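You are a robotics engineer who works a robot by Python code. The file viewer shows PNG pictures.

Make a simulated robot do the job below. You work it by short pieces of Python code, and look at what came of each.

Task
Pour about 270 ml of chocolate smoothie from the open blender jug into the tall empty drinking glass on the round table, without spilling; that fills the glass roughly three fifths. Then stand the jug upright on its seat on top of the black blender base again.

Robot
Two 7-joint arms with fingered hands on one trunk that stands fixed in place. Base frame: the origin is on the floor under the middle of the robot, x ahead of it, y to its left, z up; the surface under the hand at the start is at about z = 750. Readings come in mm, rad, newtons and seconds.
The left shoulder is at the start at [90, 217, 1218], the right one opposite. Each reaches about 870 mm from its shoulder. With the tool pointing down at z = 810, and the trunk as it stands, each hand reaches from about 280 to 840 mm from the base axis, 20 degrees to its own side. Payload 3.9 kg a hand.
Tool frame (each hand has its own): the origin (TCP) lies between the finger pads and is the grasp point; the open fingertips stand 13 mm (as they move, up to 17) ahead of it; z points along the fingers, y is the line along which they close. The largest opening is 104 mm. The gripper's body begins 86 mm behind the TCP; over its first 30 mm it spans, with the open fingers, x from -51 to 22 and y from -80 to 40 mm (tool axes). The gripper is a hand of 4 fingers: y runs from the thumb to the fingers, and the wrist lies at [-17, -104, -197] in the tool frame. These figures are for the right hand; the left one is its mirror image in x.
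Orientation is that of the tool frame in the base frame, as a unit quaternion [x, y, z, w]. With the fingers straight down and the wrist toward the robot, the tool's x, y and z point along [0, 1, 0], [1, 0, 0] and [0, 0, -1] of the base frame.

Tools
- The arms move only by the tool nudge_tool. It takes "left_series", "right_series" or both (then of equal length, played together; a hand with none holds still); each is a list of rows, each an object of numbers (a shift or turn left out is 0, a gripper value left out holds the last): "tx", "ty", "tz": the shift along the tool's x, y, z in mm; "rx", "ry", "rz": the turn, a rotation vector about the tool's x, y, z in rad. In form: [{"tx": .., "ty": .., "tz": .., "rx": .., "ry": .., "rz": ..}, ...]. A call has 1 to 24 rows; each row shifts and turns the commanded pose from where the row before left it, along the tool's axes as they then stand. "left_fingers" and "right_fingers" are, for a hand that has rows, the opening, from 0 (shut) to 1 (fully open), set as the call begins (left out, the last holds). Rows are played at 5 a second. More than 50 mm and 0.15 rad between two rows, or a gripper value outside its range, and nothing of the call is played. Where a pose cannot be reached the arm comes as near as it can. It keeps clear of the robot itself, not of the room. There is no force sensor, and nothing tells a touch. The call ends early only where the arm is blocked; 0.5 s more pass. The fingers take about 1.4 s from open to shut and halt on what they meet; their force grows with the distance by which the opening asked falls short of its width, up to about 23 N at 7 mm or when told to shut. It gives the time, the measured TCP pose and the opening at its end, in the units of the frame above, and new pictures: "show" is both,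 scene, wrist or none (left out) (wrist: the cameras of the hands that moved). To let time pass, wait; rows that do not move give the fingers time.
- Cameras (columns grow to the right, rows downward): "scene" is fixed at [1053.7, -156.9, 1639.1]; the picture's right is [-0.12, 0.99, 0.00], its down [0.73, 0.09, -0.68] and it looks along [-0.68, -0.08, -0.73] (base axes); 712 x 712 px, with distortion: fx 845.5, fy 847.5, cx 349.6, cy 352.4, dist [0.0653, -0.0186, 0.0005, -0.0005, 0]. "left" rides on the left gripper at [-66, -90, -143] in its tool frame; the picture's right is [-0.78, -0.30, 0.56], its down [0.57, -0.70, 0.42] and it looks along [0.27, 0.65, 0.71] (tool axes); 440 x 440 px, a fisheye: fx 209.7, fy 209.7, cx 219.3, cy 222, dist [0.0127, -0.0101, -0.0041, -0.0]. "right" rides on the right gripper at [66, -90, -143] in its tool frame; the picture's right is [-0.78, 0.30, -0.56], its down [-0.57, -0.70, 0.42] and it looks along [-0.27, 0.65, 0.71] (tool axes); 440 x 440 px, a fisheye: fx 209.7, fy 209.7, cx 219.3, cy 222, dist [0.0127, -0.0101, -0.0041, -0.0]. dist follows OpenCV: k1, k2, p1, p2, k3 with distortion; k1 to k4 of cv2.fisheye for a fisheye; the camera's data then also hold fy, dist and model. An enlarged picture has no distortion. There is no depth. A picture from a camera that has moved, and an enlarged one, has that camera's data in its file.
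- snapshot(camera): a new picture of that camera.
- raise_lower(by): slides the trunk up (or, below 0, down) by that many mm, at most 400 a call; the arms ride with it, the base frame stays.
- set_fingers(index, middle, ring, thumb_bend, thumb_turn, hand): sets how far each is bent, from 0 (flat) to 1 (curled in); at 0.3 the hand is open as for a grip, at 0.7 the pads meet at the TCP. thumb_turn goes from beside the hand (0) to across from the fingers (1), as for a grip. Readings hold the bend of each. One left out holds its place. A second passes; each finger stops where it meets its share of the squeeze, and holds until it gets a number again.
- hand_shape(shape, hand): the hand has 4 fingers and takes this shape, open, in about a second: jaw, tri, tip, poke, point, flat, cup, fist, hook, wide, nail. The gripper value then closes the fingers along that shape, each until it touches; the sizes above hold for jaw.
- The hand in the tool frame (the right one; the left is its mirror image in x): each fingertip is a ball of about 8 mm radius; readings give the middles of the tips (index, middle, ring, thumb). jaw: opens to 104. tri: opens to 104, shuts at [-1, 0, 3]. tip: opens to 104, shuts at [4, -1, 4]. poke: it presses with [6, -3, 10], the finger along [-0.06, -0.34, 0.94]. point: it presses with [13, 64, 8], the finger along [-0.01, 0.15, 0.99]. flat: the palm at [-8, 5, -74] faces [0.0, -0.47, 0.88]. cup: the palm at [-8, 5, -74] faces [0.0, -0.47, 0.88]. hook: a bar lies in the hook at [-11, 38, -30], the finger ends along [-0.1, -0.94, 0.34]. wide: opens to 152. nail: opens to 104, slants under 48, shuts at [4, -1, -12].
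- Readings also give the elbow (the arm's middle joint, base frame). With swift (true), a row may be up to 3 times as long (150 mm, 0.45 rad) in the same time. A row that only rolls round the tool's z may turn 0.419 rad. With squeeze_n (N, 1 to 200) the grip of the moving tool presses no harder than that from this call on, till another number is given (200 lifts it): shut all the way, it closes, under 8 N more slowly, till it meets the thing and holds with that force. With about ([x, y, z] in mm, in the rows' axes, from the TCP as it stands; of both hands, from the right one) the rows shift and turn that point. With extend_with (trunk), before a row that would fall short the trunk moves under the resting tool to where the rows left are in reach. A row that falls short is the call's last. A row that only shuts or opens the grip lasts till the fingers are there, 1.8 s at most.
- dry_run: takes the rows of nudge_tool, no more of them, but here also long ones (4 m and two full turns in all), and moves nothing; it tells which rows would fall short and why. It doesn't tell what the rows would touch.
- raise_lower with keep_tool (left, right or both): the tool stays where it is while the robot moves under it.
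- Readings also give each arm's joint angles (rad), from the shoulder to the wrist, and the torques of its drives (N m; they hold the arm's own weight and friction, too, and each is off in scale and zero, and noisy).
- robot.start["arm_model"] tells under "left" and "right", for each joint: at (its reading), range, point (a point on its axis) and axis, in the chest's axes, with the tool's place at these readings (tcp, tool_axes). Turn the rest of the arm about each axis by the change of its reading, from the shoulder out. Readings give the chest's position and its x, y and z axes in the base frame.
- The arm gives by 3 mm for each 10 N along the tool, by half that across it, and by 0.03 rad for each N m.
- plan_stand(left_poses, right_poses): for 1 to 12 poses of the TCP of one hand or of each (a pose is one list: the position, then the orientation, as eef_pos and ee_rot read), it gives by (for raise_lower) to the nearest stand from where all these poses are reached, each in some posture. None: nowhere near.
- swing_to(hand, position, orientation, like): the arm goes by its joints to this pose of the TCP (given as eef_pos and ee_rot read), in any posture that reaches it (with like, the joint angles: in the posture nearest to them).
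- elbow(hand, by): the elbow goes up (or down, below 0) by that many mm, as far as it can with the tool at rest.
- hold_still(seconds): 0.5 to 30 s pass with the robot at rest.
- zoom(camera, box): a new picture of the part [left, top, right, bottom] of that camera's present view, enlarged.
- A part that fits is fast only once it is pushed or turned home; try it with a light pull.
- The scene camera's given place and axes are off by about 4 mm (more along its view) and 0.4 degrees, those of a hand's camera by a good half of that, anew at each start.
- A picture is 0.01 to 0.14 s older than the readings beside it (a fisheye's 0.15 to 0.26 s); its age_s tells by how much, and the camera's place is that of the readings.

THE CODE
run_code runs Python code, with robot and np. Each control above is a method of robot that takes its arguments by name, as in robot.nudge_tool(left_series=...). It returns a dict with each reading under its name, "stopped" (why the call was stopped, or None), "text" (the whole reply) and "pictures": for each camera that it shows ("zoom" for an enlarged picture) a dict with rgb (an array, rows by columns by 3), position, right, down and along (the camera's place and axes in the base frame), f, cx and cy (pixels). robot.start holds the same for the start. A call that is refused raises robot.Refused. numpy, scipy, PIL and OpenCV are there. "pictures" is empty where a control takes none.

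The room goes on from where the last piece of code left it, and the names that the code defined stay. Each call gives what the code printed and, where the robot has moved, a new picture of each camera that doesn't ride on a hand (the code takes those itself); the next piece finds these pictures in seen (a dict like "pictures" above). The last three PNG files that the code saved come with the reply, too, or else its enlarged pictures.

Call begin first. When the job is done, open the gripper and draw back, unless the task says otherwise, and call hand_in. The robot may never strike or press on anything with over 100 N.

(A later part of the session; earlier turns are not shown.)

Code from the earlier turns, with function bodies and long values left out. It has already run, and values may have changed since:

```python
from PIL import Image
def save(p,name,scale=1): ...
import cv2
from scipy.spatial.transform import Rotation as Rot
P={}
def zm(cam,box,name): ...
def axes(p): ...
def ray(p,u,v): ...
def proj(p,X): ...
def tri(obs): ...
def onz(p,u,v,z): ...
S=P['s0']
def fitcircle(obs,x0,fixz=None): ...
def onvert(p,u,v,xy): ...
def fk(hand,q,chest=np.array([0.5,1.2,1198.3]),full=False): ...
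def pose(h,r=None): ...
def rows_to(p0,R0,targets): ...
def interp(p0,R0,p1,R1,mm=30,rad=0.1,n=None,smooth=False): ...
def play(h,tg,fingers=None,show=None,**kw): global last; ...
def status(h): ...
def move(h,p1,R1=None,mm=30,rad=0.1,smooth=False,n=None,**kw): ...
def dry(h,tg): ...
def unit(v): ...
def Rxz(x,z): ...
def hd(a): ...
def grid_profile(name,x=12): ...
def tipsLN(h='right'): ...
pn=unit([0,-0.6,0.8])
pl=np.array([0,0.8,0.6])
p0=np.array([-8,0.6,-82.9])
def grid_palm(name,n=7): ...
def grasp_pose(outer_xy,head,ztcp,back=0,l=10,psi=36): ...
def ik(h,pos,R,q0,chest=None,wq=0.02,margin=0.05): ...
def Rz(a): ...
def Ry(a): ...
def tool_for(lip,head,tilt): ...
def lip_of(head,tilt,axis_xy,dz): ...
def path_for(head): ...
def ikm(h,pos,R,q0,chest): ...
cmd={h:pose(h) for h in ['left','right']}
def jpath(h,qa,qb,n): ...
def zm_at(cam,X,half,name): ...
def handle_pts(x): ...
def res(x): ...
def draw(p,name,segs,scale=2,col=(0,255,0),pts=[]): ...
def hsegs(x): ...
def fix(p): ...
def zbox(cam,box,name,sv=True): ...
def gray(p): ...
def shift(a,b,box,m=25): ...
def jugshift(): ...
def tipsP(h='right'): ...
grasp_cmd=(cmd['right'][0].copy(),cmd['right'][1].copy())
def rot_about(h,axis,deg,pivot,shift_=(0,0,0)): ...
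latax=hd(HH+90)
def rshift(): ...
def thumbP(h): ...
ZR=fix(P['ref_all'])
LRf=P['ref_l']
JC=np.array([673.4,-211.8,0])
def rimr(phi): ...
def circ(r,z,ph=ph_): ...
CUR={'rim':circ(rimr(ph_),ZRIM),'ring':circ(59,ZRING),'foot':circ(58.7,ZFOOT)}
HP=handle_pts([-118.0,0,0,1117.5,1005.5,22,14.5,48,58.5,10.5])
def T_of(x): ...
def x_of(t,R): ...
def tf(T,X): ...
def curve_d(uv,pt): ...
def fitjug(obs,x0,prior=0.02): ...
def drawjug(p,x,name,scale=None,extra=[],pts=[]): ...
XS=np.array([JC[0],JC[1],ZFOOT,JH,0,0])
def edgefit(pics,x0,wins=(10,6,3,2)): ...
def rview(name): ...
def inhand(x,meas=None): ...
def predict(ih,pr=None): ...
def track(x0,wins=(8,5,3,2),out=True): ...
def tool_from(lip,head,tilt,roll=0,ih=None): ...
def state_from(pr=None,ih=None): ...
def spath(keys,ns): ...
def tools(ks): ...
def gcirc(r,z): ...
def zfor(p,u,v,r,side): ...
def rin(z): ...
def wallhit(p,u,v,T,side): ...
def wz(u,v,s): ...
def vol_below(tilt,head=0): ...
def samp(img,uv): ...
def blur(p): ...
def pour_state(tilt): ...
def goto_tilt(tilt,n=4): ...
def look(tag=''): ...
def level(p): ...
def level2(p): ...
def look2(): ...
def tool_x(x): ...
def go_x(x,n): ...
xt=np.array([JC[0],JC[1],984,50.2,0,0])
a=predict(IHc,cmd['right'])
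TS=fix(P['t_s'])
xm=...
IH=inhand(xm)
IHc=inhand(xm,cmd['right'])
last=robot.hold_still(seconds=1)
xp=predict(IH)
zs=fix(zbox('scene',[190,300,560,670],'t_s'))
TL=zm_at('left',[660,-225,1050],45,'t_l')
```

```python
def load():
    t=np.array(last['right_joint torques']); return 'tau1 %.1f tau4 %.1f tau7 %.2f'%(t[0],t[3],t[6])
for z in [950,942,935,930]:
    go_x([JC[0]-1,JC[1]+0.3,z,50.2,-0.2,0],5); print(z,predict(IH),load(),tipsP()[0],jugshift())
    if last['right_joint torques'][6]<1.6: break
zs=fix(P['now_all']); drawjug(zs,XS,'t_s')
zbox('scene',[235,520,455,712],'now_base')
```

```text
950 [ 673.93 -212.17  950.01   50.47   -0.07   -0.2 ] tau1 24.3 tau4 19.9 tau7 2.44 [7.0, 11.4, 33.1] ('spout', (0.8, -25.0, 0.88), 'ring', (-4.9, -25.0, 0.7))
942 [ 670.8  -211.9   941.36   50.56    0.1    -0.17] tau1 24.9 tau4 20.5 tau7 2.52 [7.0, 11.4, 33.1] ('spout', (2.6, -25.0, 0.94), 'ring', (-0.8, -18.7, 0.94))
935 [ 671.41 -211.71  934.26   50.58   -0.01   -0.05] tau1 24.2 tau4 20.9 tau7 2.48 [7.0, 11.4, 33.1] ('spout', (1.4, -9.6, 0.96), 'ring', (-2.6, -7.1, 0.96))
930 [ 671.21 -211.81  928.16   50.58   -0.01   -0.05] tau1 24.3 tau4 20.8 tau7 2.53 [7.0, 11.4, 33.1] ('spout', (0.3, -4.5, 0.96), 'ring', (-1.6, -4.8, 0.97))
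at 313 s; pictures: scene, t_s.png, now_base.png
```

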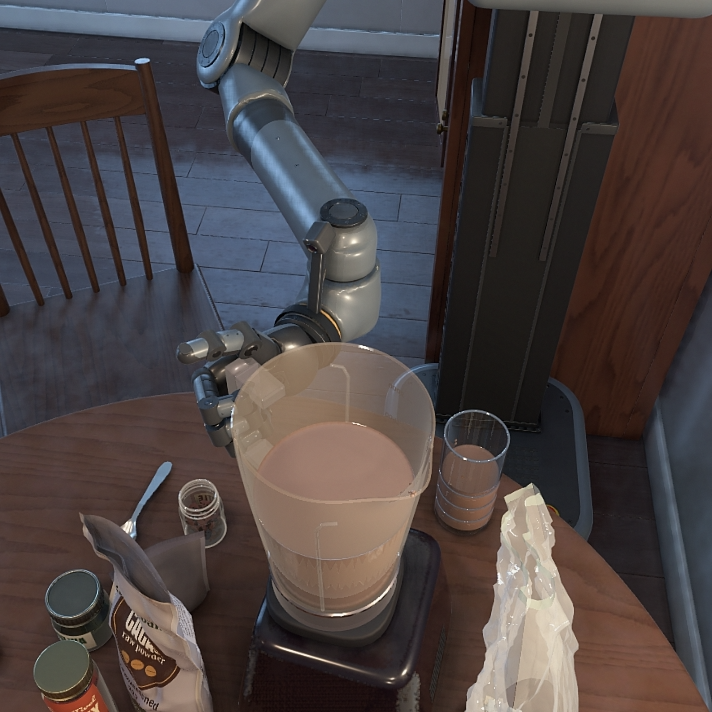

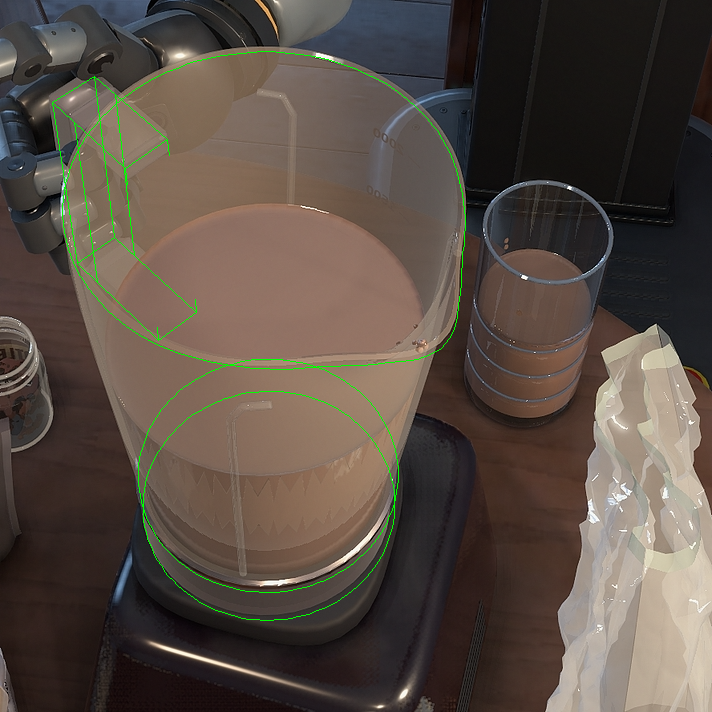

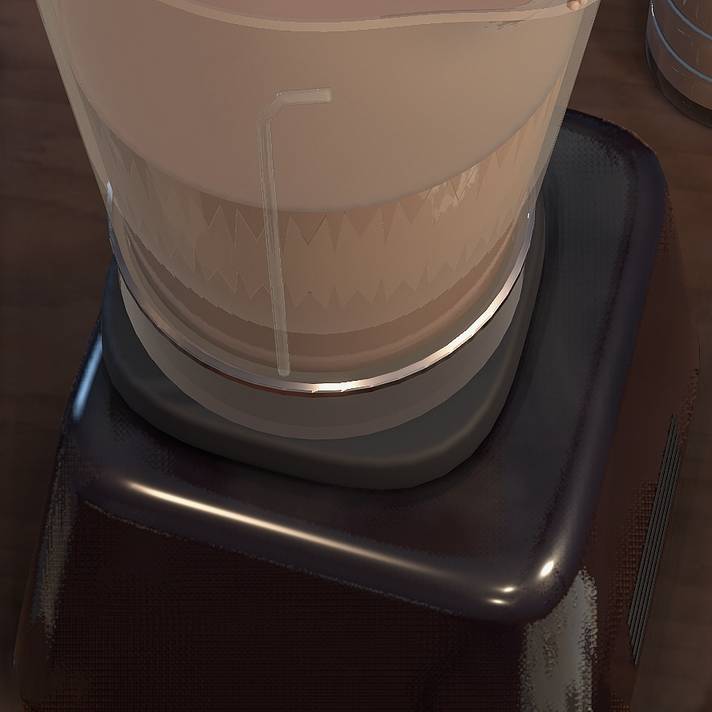

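```python
for z in [927,924.5,922,919.5,917]:
    go_x([JC[0]-0.3,JC[1]+0.8,z,50.2,-0.2,0],3); print(z,predict(IH),load(),tipsP()[0],jugshift())
    if last['right_joint torques'][6]<1.2: break
status('right')
zbox('scene',[235,520,455,712],'now_base')
```

```text
927 [ 671.61 -211.01  926.86   50.58   -0.01   -0.05] tau1 24.5 tau4 21.5 tau7 2.42 [7.0, 11.4, 33.1] ('spout', (0.6, 1.5, 0.95), 'ring', (-0.6, -0.8, 0.98))
924.5 [ 673.02 -210.42  925.24   50.51   -0.36   -0.02] tau1 22.8 tau4 19.5 tau7 1.99 [7.0, 11.4, 33.1] ('spout', (-2.0, 2.9, 0.97), 'ring', (-0.9, 2.3, 0.95))
922 [ 672.93 -209.63  925.41   50.45   -0.3     0.16] tau1 19.0 tau4 16.2 tau7 1.70 [7.0, 11.4, 33.1] ('spout', (-3.0, 2.0, 0.96), 'ring', (-1.7, 2.2, 0.96))
919.5 [ 672.26 -209.7   925.17   50.45   -0.22    0.22] tau1 15.0 tau4 13.0 tau7 1.47 [7.0, 11.4, 33.1] ('spout', (-3.9, 1.1, 0.95), 'ring', (-2.4, 2.1, 0.96))
917 [ 671.92 -209.7   924.86   50.47   -0.18    0.27] tau1 12.0 tau4 10.8 tau7 1.30 [7.0, 11.4, 33.1] ('spout', (-5.1, 0.7, 0.94), 'ring', (-2.8, 2.1, 0.96))
right t 316.6 pos [ 666.8 -282.8 1100.7] err [-0.67  1.92  5.31] roterr deg [0.4  0.46 0.12] 
  q [0.159, 0.641, -0.44, 1.768, 2.192, 0.885, 0.307] elbow [141.1, -383.2, 1134.4] 
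  tau [11.99, 2.76, 3.83, 10.83, 0.16, -0.58, 1.3] 
  bend [0.96, 0.99, 1.0, 0.82, 0.25] w 53.5 chest [0.4, 0.9, 1366.0]
at 317 s; pictures: scene, now_base.png
```

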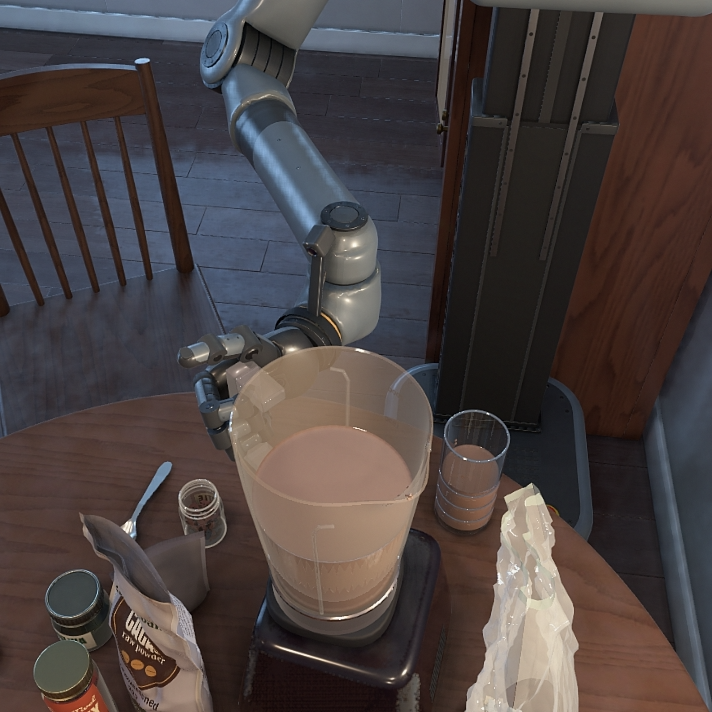

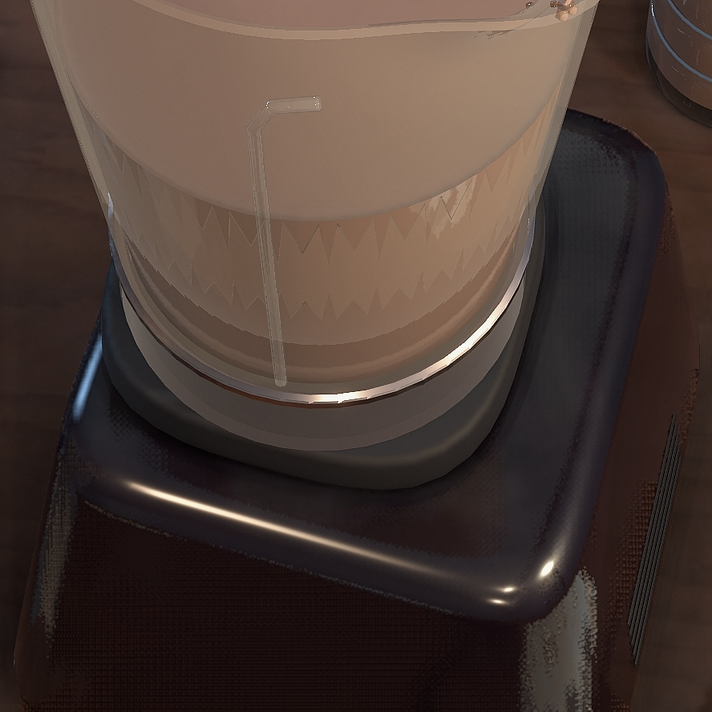

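```python
pm,Rm=pose('right'); piv=pm+Rm@np.array(last['right_fingertips'][0]); print(piv)
for i in range(2):
    pp,RR=rot_about('right',latax,1.8,piv,[0,0,1.5]); play('right',interp(*cmd['right'],pp,RR,n=3)); print(load(),tipsP()[0],jugshift())
last=robot.set_fingers(thumb_bend=0.0,thumb_turn=0.0,hand='right'); last=robot.hold_still(seconds=3); print(last['right_bend'],load(),tipsP()[0],jugshift())
status('right')
H0=(grasp_cmd[0]+np.array([0,0,3.0])+np.array([0.7,-1.5,0]),grasp_cmd[1])
print(np.degrees(Rot.from_matrix(H0[1]@cmd['right'][1].T).as_rotvec()),H0[0]-cmd['right'][0])
zm_at('scene',[615,-290,1090],70,'s_g')
```

```text
[ 615.99 -287.63 1098.29]
tau1 11.4 tau4 9.5 tau7 0.88 [7.0, 11.4, 33.1] ('spout', (-5.7, 6.1, 0.94), 'ring', (-2.4, 3.1, 0.95))
tau1 12.3 tau4 9.7 tau7 0.37 [7.0, 11.4, 33.1] ('spout', (-5.9, 6.0, 0.94), 'ring', (-2.4, 3.1, 0.95))
[0.97, 1.0, 1.0, 0.07, 0.0] tau1 13.2 tau4 10.3 tau7 0.66 [7.3, 11.0, 32.6] ('spout', (-10.8, 4.7, 0.91), 'ring', (-5.5, 2.7, 0.93))
right t 322.8 pos [ 667.  -281.7 1098.2] err [-0.34  3.18  2.04] roterr deg [ 1.94  0.21 -0.04] 
  q [0.159, 0.654, -0.44, 1.784, 2.241, 0.894, 0.246] elbow [142.5, -386.1, 1135.8] 
  tau [13.19, 4.01, 5.29, 10.31, -0.73, 0.24, 0.66] 
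  bend [0.97, 1.0, 1.0, 0.07, 0.0] w 97.0 chest [1.3, -0.1, 1367.8]
[-13.03   7.55  -2.51] [ 4.56  9.46 -9.66]
at 323 s; pictures: scene, s_g.png
```

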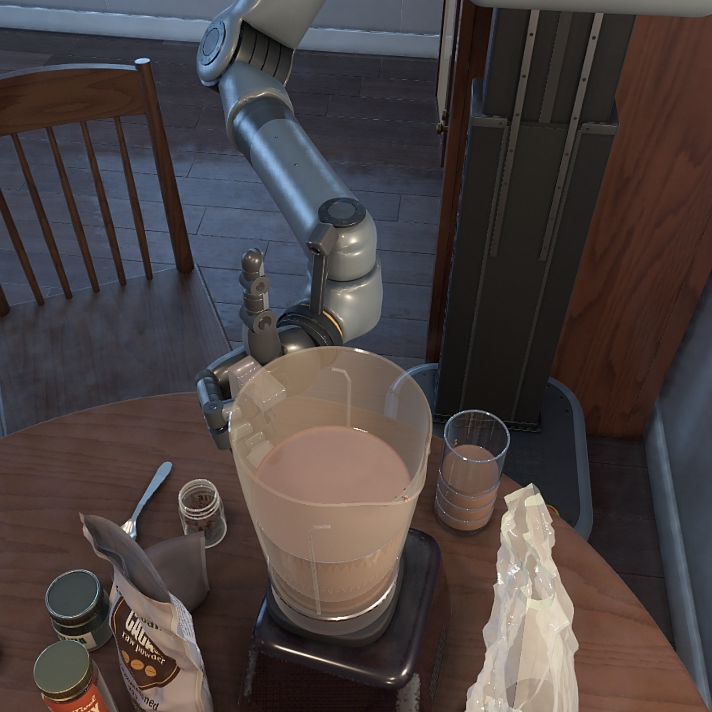

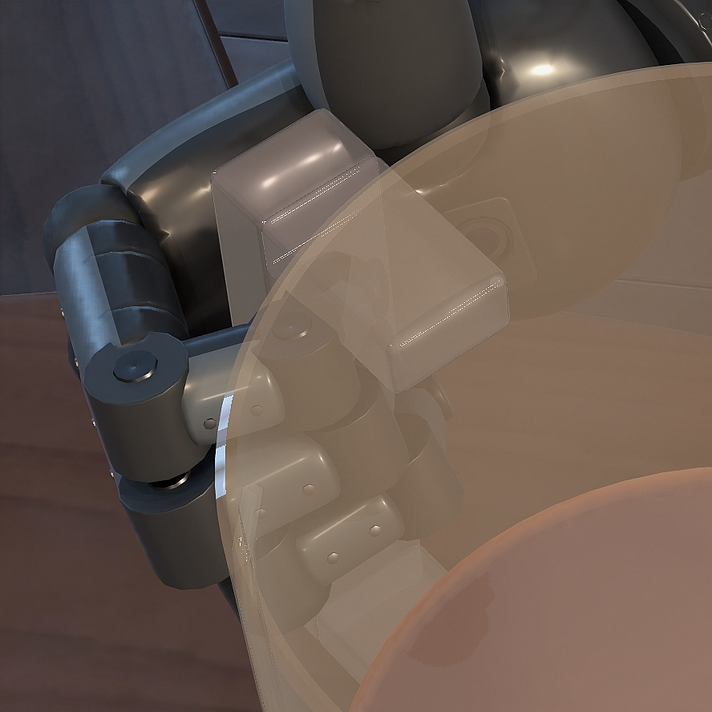

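```python
path=interp(*cmd['right'],H0[0],H0[1],n=20)
for i in range(5):
    play('right',path[i*4:i*4+4]); print(i,load(),tipsP(),jugshift())
status('right')
zm_at('scene',[615,-290,1090],70,'s_g'); save(P['now_all'],'now.png')
```

```text
0 tau1 12.0 tau4 10.4 tau7 0.32 [[6.9, 11.2, 30.6], [-11.2, 10.8, 26.6], [-29.8, 4.4, 23.2]] ('spout', (-10.7, 8.4, 0.91), 'ring', (-6.2, 3.7, 0.92))
1 tau1 12.2 tau4 10.1 tau7 0.15 [[8.7, 8.5, 28.5], [-10.5, 11.0, 26.8], [-29.7, 3.9, 23.8]] ('spout', (-11.1, 7.9, 0.9), 'ring', (-4.2, 3.1, 0.94))
2 tau1 13.3 tau4 10.9 tau7 0.07 [[7.9, 9.4, 27.5], [-10.5, 11.0, 26.8], [-30.3, 3.8, 24.0]] ('spout', (-11.9, 8.6, 0.9), 'ring', (-4.8, 3.1, 0.94))
3 tau1 13.9 tau4 10.7 tau7 -0.04 [[8.2, 8.3, 25.3], [-10.5, 11.0, 26.8], [-30.3, 2.7, 22.9]] ('spout', (-13.1, 8.6, 0.88), 'ring', (-6.2, 2.8, 0.92))
4 tau1 14.1 tau4 10.3 tau7 -0.11 [[7.7, 8.1, 23.2], [-10.5, 11.0, 26.8], [-30.0, 4.9, 25.1]] ('spout', (-6.8, 8.3, 0.87), 'ring', (-3.9, 2.2, 0.93))
right t 329.3 pos [ 668.7 -273.6 1090.4] err [-3.19  1.82  3.9 ] roterr deg [ 2.38 -0.12  0.3 ] 
  q [0.197, 0.677, -0.48, 1.787, 2.311, 0.97, -0.028] elbow [154.1, -390.7, 1143.9] 
  tau [14.1, 3.6, 4.81, 10.35, -0.57, -0.49, -0.11] 
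  bend [1.0, 1.0, 0.99, 0.05, 0.0] w 95.4 chest [0.1, -0.7, 1366.7]
at 329 s; pictures: scene, s_g.png, now.png
```

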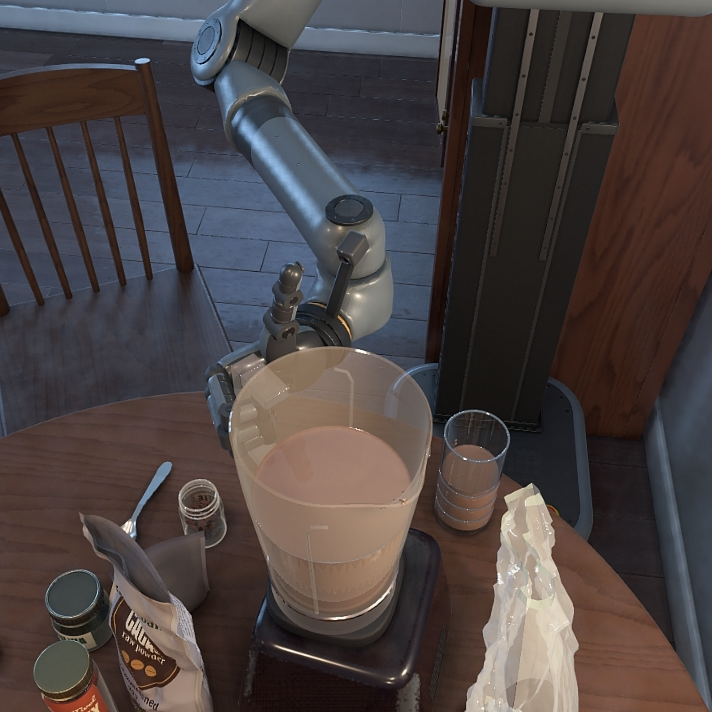

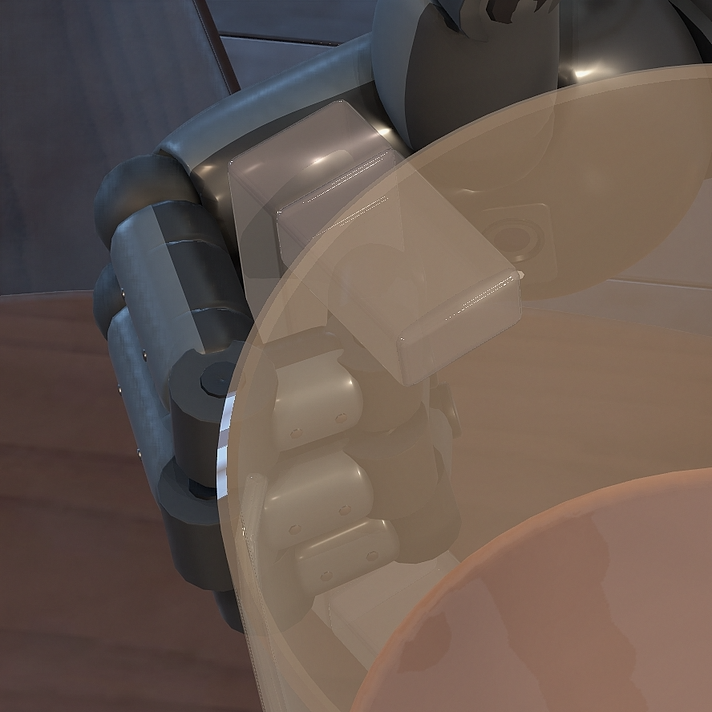

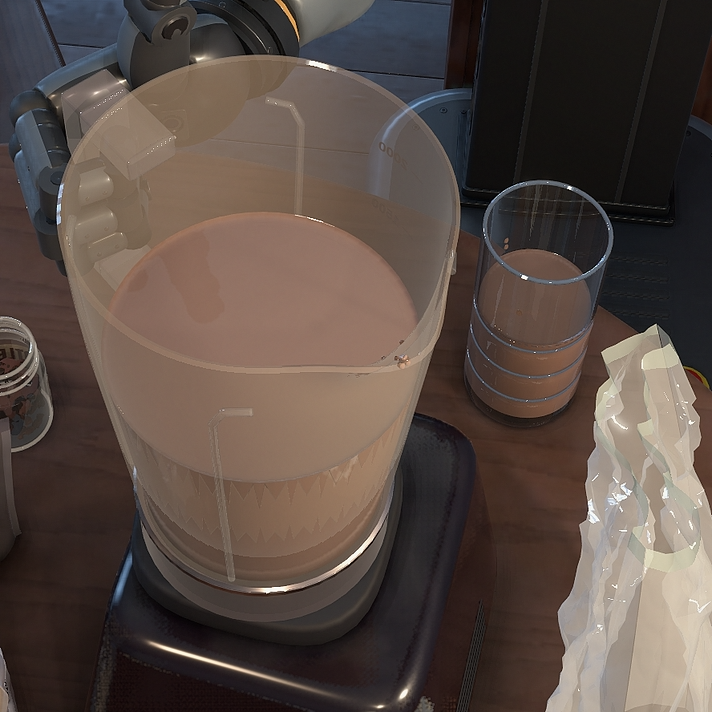

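```python
cmd['right']=pose('right')
def tipsPL(): return [np.round([(np.array(t)-p0)@pl,(np.array(t)-p0)@pn],1).tolist() for t in last['left_fingertips'][:3]]
last=robot.set_fingers(thumb_bend=0.0,thumb_turn=0.0,hand='left'); last=robot.hold_still(seconds=2); print(tipsPL())
last=robot.set_fingers(index=0,middle=0,ring=0,hand='left'); t0=last['t']-1; print(round(last['t']-t0,1),last['left_bend'],tipsPL())
for i in range(8):
    last=robot.hold_still(seconds=0.5); print(round(last['t']-t0,1),last['left_bend'],tipsPL())
ZN=fix(P['now_all'])
xj=fitjug([(ZN,'rim',[(57,215),(75,150),(130,92),(200,63),(275,56),(350,72),(420,118),(455,175),(455,270),(442,335),(425,360),(400,370),(350,372),(260,373),(180,357),(110,312),(70,262)]),(ZN,'ring',[(137,510),(175,565),(260,593),(340,573),(385,525)]),(ZN,'B',(62,96)),(ZN,'A',(104,71)),(ZN,'Aj',(175,137)),(ZN,'Bj',(127,165))],XS,prior=np.array([.02,.02,3,.02,3,3]))
pm,Rm=pose('right')
def inpalm(X): v=Rm.T@(X-pm); return np.round([v[0],(v-p0)@pl,(v-p0)@pn],1)
Tj=T_of(xj)
print('axis',inpalm(tf(Tj,[0,0,1085])),{k:inpalm(tf(Tj,HP[k])).tolist() for k in ['A','B','Ai','Bi','A0','B0']})
```

```text
[[10.3, 25.4], [10.1, 26.5], [4.6, 23.9]]
1.0 [0.87, 0.85, 0.86, 0.0, 0.0] [[26.8, 37.7], [29.5, 40.4], [21.8, 39.7]]
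1.5 [0.81, 0.78, 0.8, 0.0, 0.0] [[37.9, 40.4], [42.8, 45.7], [34.9, 43.8]]
2.0 [0.74, 0.71, 0.73, 0.0, 0.0] [[51.3, 42.0], [57.4, 44.4], [49.2, 44.5]]
2.5 [0.61, 0.54, 0.6, 0.0, 0.0] [[66.4, 36.8], [73.3, 39.9], [64.6, 40.7]]
3.0 [0.45, 0.38, 0.44, 0.0, 0.0] [[79.2, 27.6], [88.0, 30.1], [79.3, 32.3]]
3.5 [0.34, 0.26, 0.3, 0.0, 0.0] [[89.5, 18.6], [99.5, 20.9], [91.7, 20.0]]
4.0 [0.28, 0.22, 0.25, 0.0, 0.0] [[95.1, 16.1], [104.4, 15.9], [96.3, 16.4]]
4.5 [0.24, 0.17, 0.19, 0.0, 0.0] [[99.1, 12.6], [110.4, 12.3], [102.0, 11.8]]
5.0 [0.18, 0.13, 0.14, 0.0, 0.0] [[103.4, 9.0], [115.6, 6.5], [107.4, 6.3]]
jug [ 675.4  -213.67  926.91   46.77   -0.03   -0.26] rms 1.29
axis [ -8.   15.9 117. ] {'A': [27.6, -4.3, 1.2], 'B': [28.3, 17.6, -0.4], 'Ai': [27.1, -3.3, 15.6], 'Bi': [27.9, 18.6, 14.1], 'A0': [-84.3, -0.8, -2.4], 'B0': [-83.6, 21.1, -3.9]}
at 339 s; pictures: scene
```

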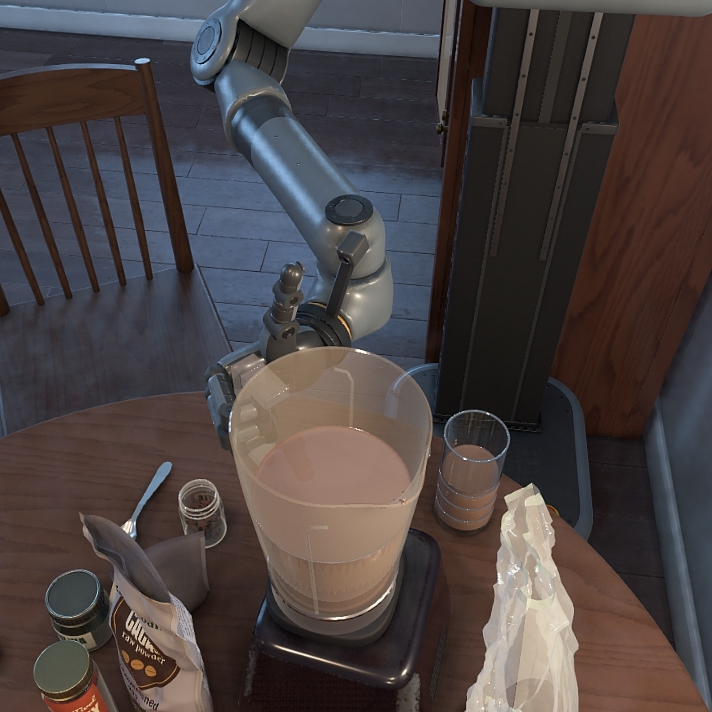

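```python
last=robot.hand_shape(shape='fist',hand='left')
move('right',cmd['right'][0]+[0,0,-3],n=2); print(jugshift())
last=robot.set_fingers(index=0,middle=0,ring=0,hand='right')
play('right',interp(*cmd['right'],cmd['right'][0]-hd(48)*6,cmd['right'][1],n=2)); print(tipsP())
last=robot.hold_still(seconds=1.0); print(tipsP(),jugshift())
assert min(t[1] for t in tipsP())>50
move('right',cmd['right'][0]-hd(42)*45+[0,0,6],n=8,smooth=True); print(tipsP(),jugshift())
save(P['now_all'],'now.png')
```

```text
right t 340.3 pos [ 668.2 -273.3 1087.6] err [-0.5  0.3  0.2] roterr deg [-0.18  0.14  0.  ] 
  q [0.197, 0.675, -0.482, 1.784, 2.309, 0.969, -0.028] elbow [154.1, -390.7, 1143.9] 
  tau [12.44, 3.27, 3.75, 8.69, -0.14, -0.55, -0.11] 
  bend [1.0, 1.0, 1.0, 0.03, 0.0] w 95.3 chest [-0.4, -0.6, 1366.8]
('spout', (-13.6, 9.5, 0.87), 'ring', (-3.9, 2.2, 0.93))
[[10.1, 69.2, 38.2], [-11.2, 77.1, 38.3], [-31.6, 69.6, 38.9]]
[[12.9, 93.7, 17.6], [-11.0, 101.7, 17.9], [-35.2, 94.9, 18.5]] ('spout', (-13.8, 9.5, 0.87), 'ring', (-3.9, 2.2, 0.93))
right t 346.3 pos [ 635.  -308.2 1088.1] err [ 3.76 -0.03 -5.3 ] roterr deg [-2.3   0.13 -0.33] 
  q [0.086, 0.787, -0.452, 1.888, 2.306, 0.974, 0.009] elbow [121.0, -419.5, 1158.6] 
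  tau [11.7, 4.41, 5.17, 8.06, -0.8, 0.09, -0.2] 
  bend [0.09, 0.08, 0.08, 0.03, 0.0] w 160.5 chest [0.1, -0.2, 1367.0]
[[16.0, 108.1, -0.2], [-10.9, 118.8, -0.5], [-38.2, 110.1, -1.1]] ('spout', (-13.8, 9.6, 0.87), 'ring', (-3.9, 2.2, 0.93))
at 346 s; pictures: scene, now.png
```

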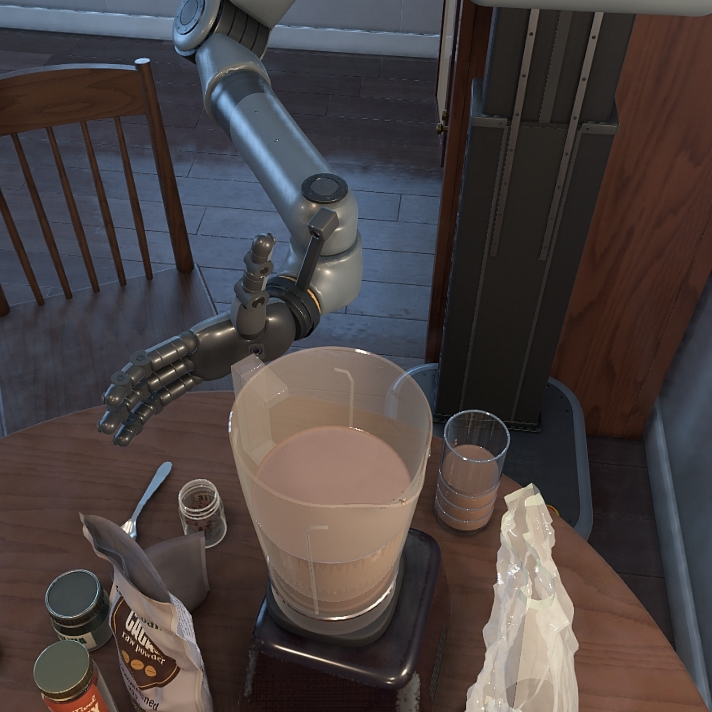

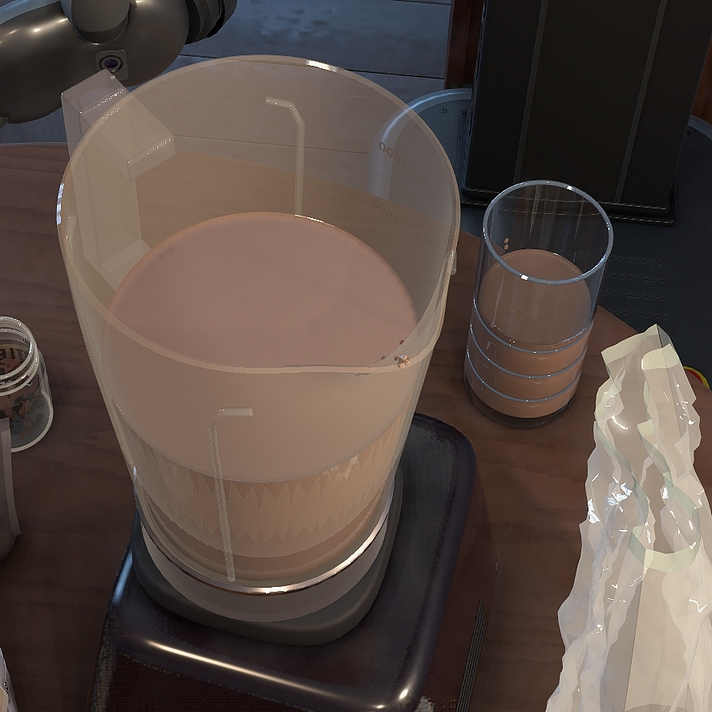

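```python
cmd['right']=pose('right')
move('right',cmd['right'][0]+[-65,-50,25],n=12,smooth=True)
last=robot.hold_still(seconds=2)
zr=zm_at('right',[675,-213,950],45,'fin_r')
ZN=fix(zbox('scene',[200,320,560,680],'now_all',False))
def lev(p,x,far,near):
    T=T_of(x); return np.mean([wallhit(p,u,v,T,1)[2] for u,v in far]),np.mean([wallhit(p,u,v,T,-1)[2] for u,v in near])
a=lev(ZR,XS,[(270,180)],[(290,459)]); b=lev(ZN,xj,[(262,212)],[(275,482)]); print(a,b)
za,zb_=np.mean(a),np.mean(b); print('drop',za-zb_,'ml',np.pi*rin((za+zb_)/2)**2*(za-zb_)/1000)
g=fix(zbox('scene',[412,412,532,532],'g_m',False)); draw(g,'g_o',[gcirc(33,842),gcirc(33,763),gcirc(35.6,903)],1)
Sn=robot.snapshot(camera='scene')['pictures']['scene']
Image.fromarray(np.hstack([S['rgb'][330:],Sn['rgb'][330:]])).save('cmp.png')
```

```text
right t 349.1 pos [ 570.1 -359.  1113.4] err [ 0.1 -0.8  0.3] roterr deg [0. 0. 0.] 
  q [-0.168, 0.99, -0.298, 2.112, 2.37, 0.965, 0.077] elbow [57.4, -460.3, 1201.3] 
  tau [7.39, 6.03, 5.48, 7.77, -0.76, 0.01, -0.14] 
  bend [0.0, 0.0, 0.0, 0.03, 0.0] w 164.5 chest [0.0, -0.3, 1367.1]
(np.float64(1082.8285996246664), np.float64(1076.9352628394124)) (np.float64(1064.100653357621), np.float64(1060.9604335071422))
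drop 17.351387799657687 ml 228.01381958669361
at 351 s; pictures: scene, fin_r.png, g_o.png, cmp.png
```

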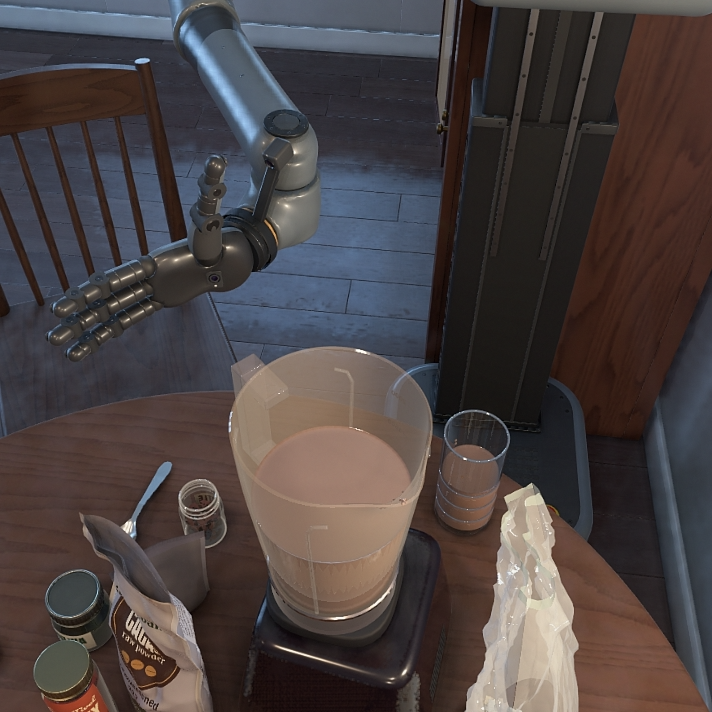

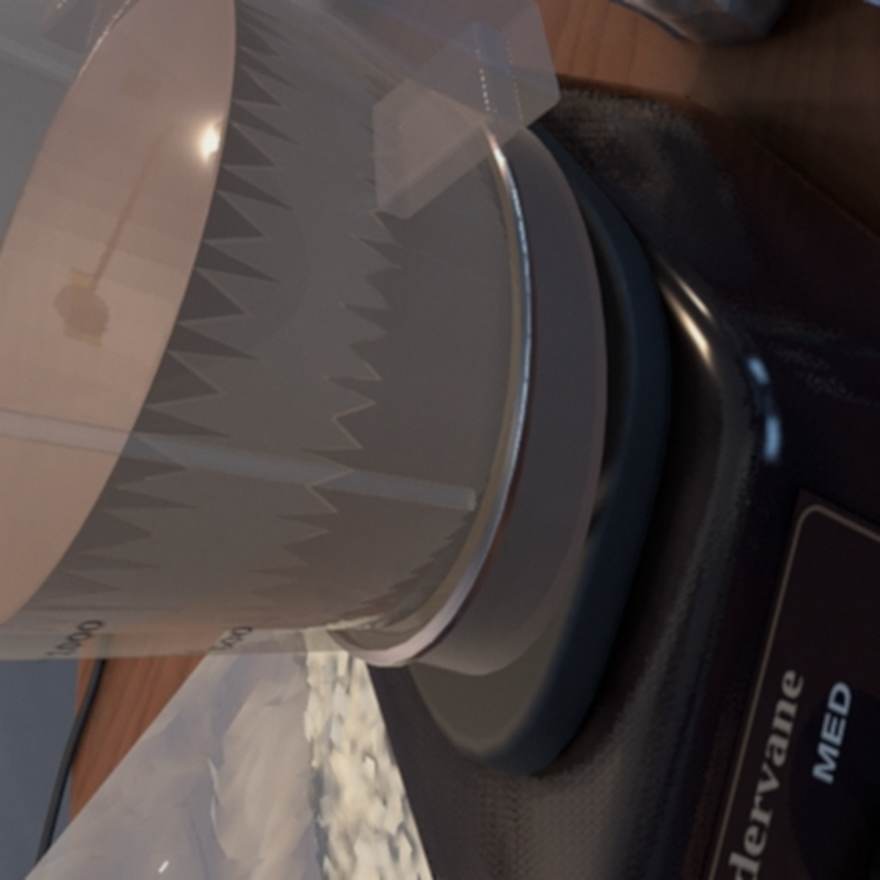

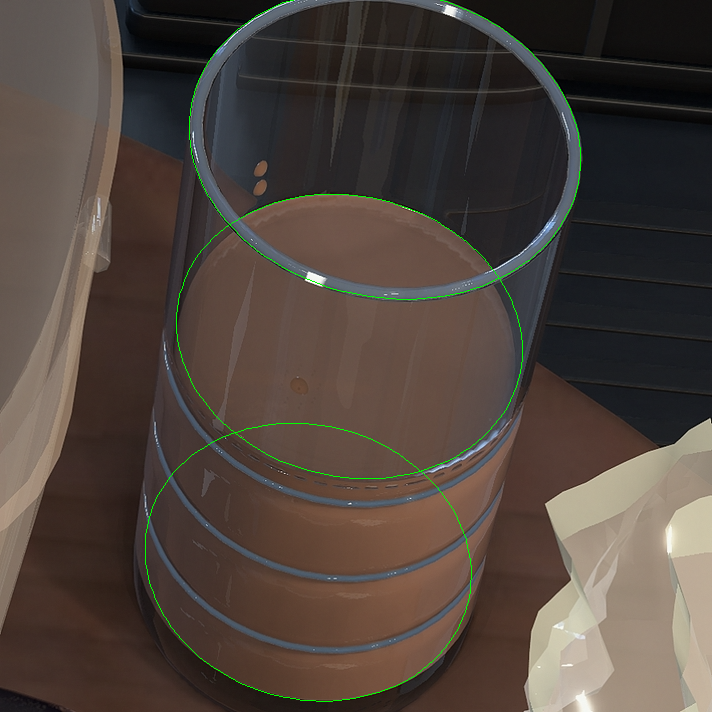

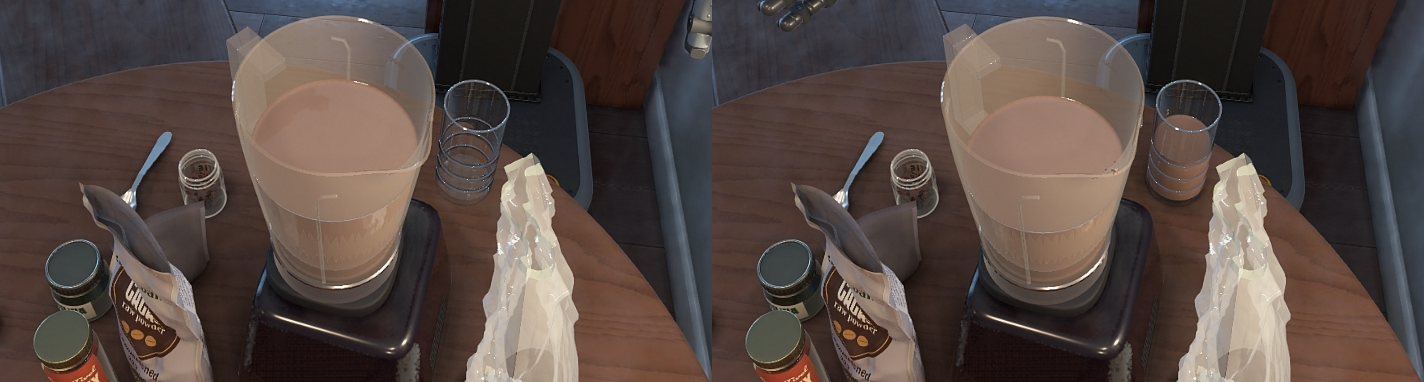

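```python
zr=zm_at('right',[660,-230,1075],70,'fin_r2')
def lcirc(x,z,r=None): return tf(T_of(x),circ(r or rin(z)+1.2,z))
draw(zr,'o1',[lcirc(xj,1060),tf(T_of(xj),CUR['rim']),tf(T_of(xj),CUR['ring'])])
draw(P['rb'],'o2',[lcirc(XS,1080),tf(T_of(XS),CUR['rim']),tf(T_of(XS),CUR['ring'])])
def fitlevel(p,x,z0,rs=3):
    g=cv2.GaussianBlur(p['rgb'].astype(np.float32),(0,0),0.8); best=[]
    for dr in np.arange(0,3.1,0.5):
        for z in np.arange(z0-7,z0+7,0.25):
            uv=proj(p,lcirc(x,z,rin(z)+dr)); c=proj(p,tf(T_of(x),[0,0,z]))[0]; tn=np.gradient(uv,axis=0); n=np.stack([-tn[:,1],tn[:,0]],1); n/=np.linalg.norm(n,axis=1)[:,None]; n*=np.sign(((uv-c)*n).sum(1))[:,None]
            ok=(uv.min(1)>3)&(uv.max(1)<g.shape[0]-4)
            d=(samp(g,(uv-1.2*n)[ok])-samp(g,(uv+1.2*n)[ok]))[:,0]; best.append((np.mean(np.clip(d,-15,15)),z,dr))
    return max(best)
zl=zm_at('left',[660,-225,1050],45,'fin_l')
print('before: right',fitlevel(P['rb'],XS,1080),fitlevel(P['rb_h'],XS,1080),'left',fitlevel(LRf,XS,1080),'scene',fitlevel(ZR,XS,1080))
Rn=robot.snapshot(camera='right')['pictures']['right']
print('after: right',fitlevel(Rn,xj,1060),fitlevel(zr,xj,1060),'left',fitlevel(zl,xj,1060),'scene',fitlevel(ZN,xj,1060))
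```

```text
before: right (np.float32(1.5422277), np.float64(1086.75), np.float64(0.0)) (np.float32(11.479001), np.float64(1082.25), np.float64(0.0)) left (np.float32(10.745589), np.float64(1084.0), np.float64(0.5)) scene (np.float32(8.222639), np.float64(1082.25), np.float64(1.0))
after: right (np.float32(12.579387), np.float64(1066.75), np.float64(0.0)) (np.float32(11.308185), np.float64(1066.5), np.float64(0.0)) left (np.float32(9.917788), np.float64(1063.75), np.float64(0.0)) scene (np.float32(7.688144), np.float64(1064.5), np.float64(0.0))
at 351 s; pictures: o1.png, o2.png, fin_l.png
```

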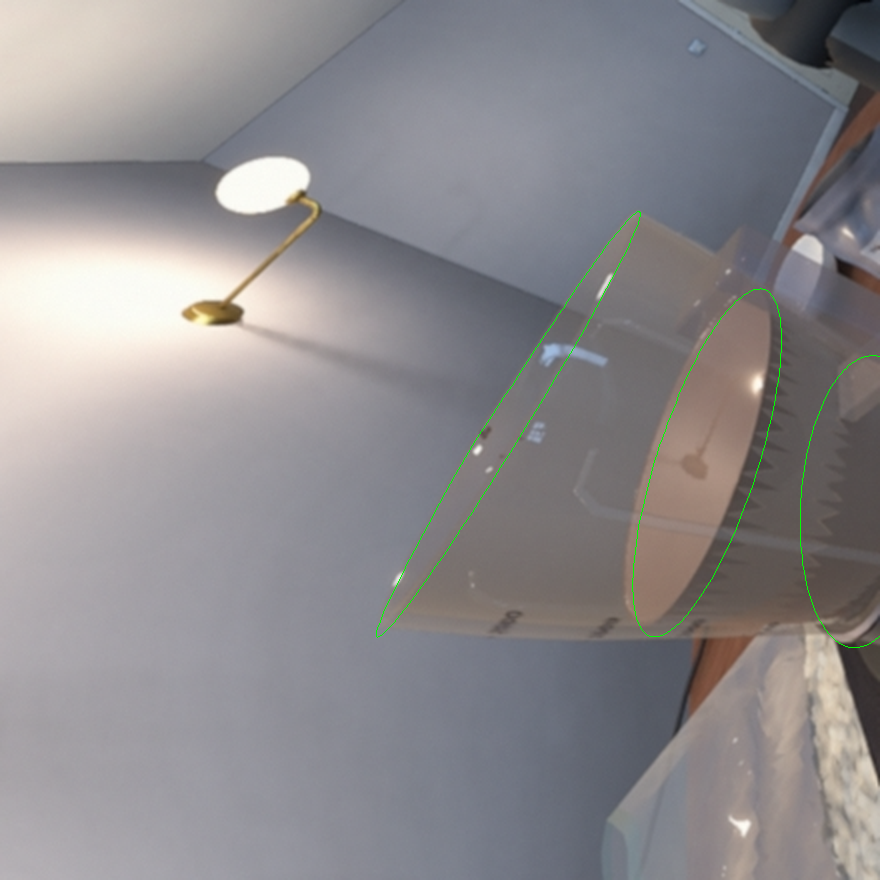

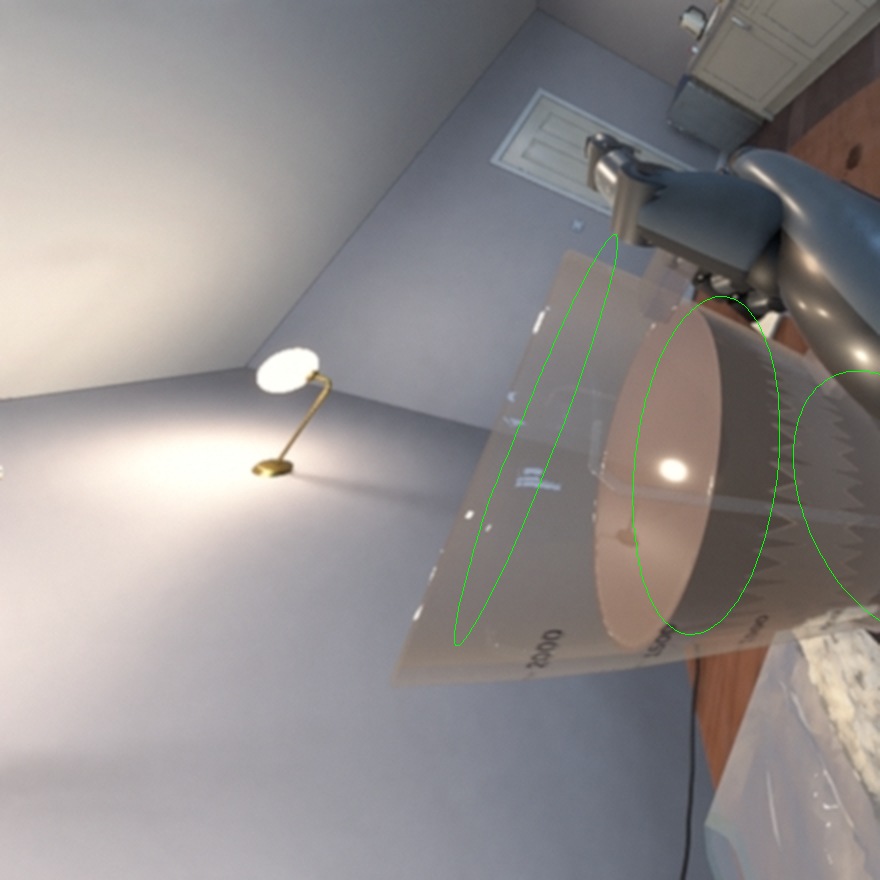

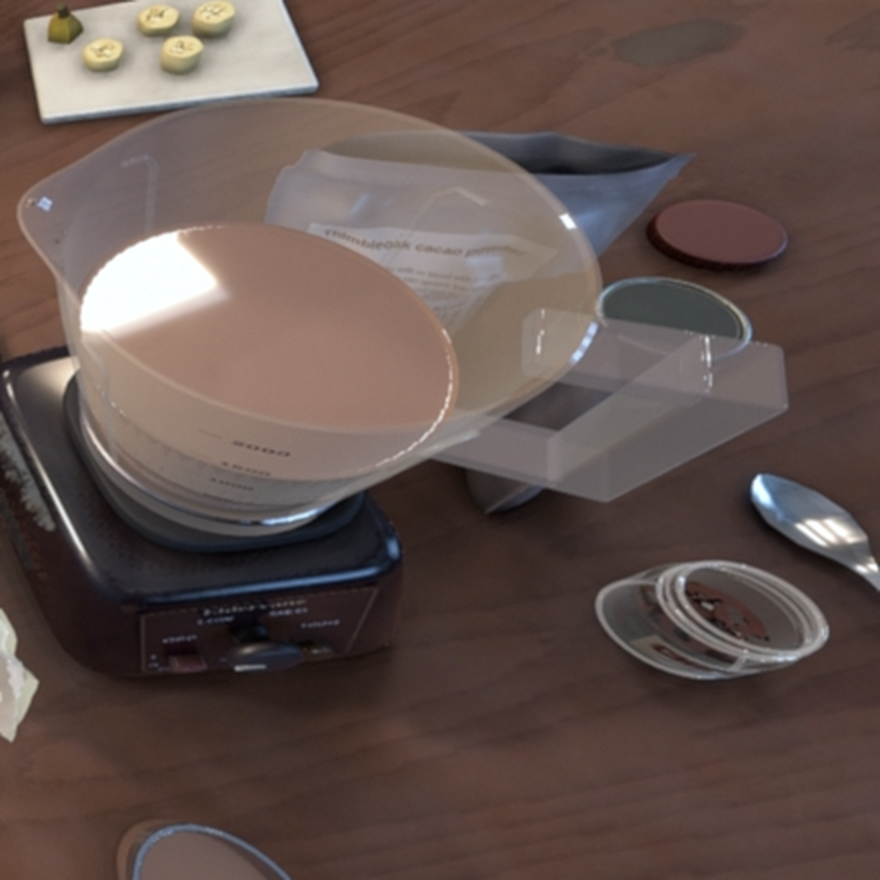

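```python
move('right',cmd['right'][0]+[-30,-45,25],n=8,smooth=True)
last=robot.hand_shape(shape='jaw',hand='right'); last=robot.hand_shape(shape='jaw',hand='left')
last=robot.hold_still(seconds=3); print(jugshift(),last['left_elbow'],last['right_grip_width'],last['left_grip_width'])
save(P['now_all'],'now.png')
zm_at('left',[520,-130,800],48,'fin_tbl')
```

```text
right t 353.1 pos [ 539.8 -404.1 1137.5] err [-0.2 -0.9 -0.6] roterr deg [0. 0. 0.] 
  q [-0.342, 1.148, -0.145, 2.192, 2.436, 0.939, 0.18] elbow [24.8, -481.7, 1248.6] 
  tau [6.74, 6.75, 6.31, 6.36, -0.75, 0.36, -0.34] 
  bend [0.0, 0.0, 0.0, 0.03, 0.0] w 164.6 chest [1.5, -0.1, 1366.7]
('spout', (-13.7, 9.3, 0.87), 'ring', (-3.9, 2.2, 0.93)) [304.1, 326.0, 1556.0] 94.3 102.3
at 359 s; pictures: scene, now.png, fin_tbl.png
```

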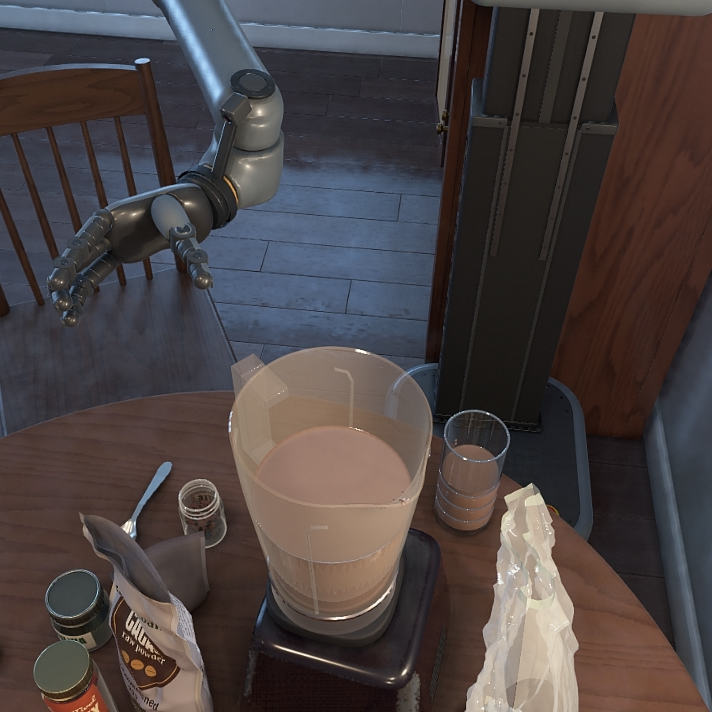

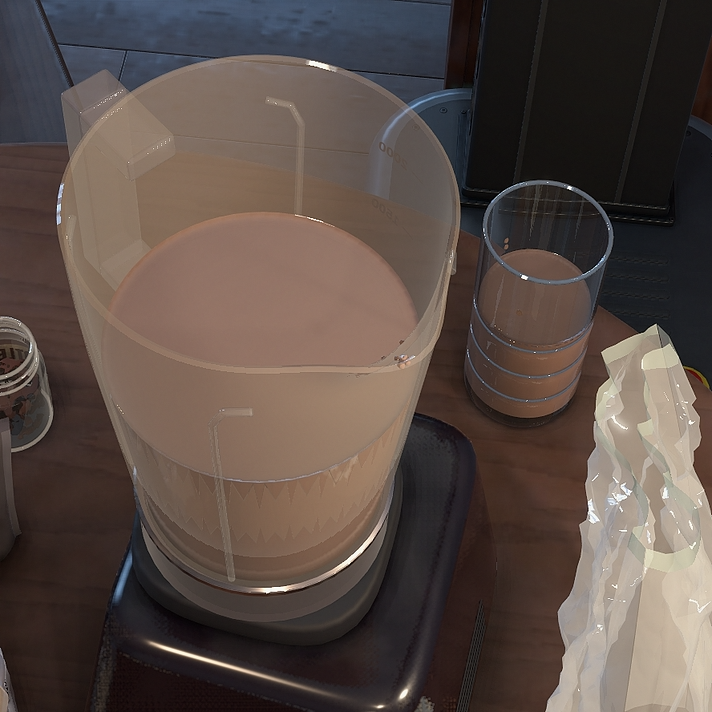

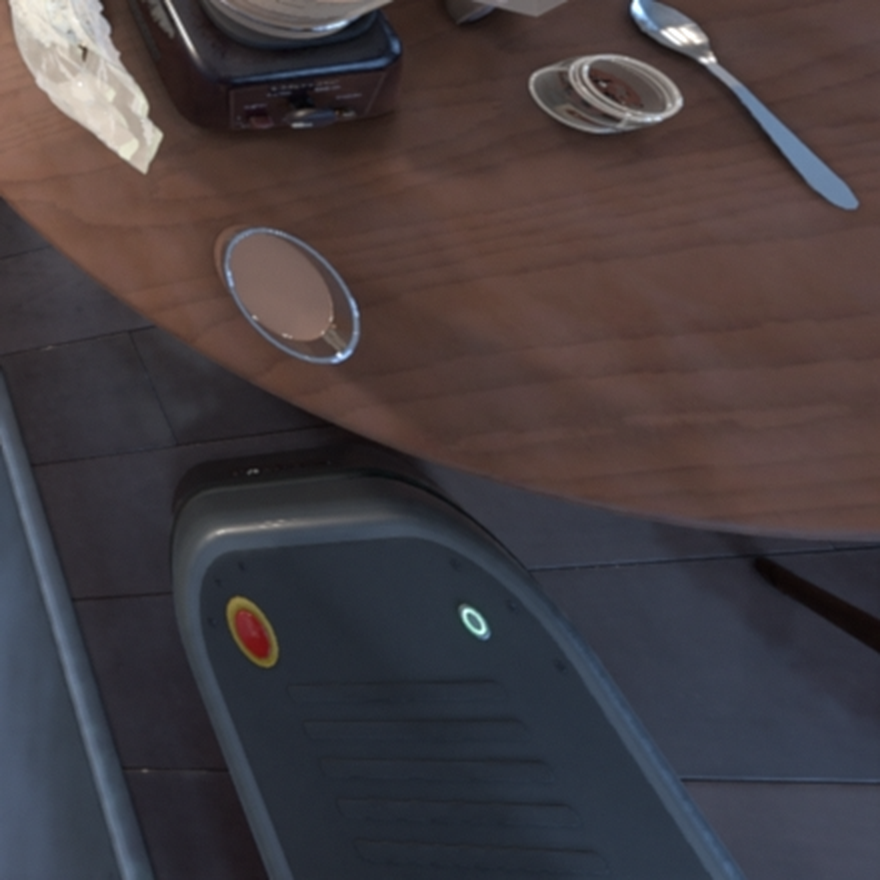

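Request:
hand_in()

```text
Handed in.
```

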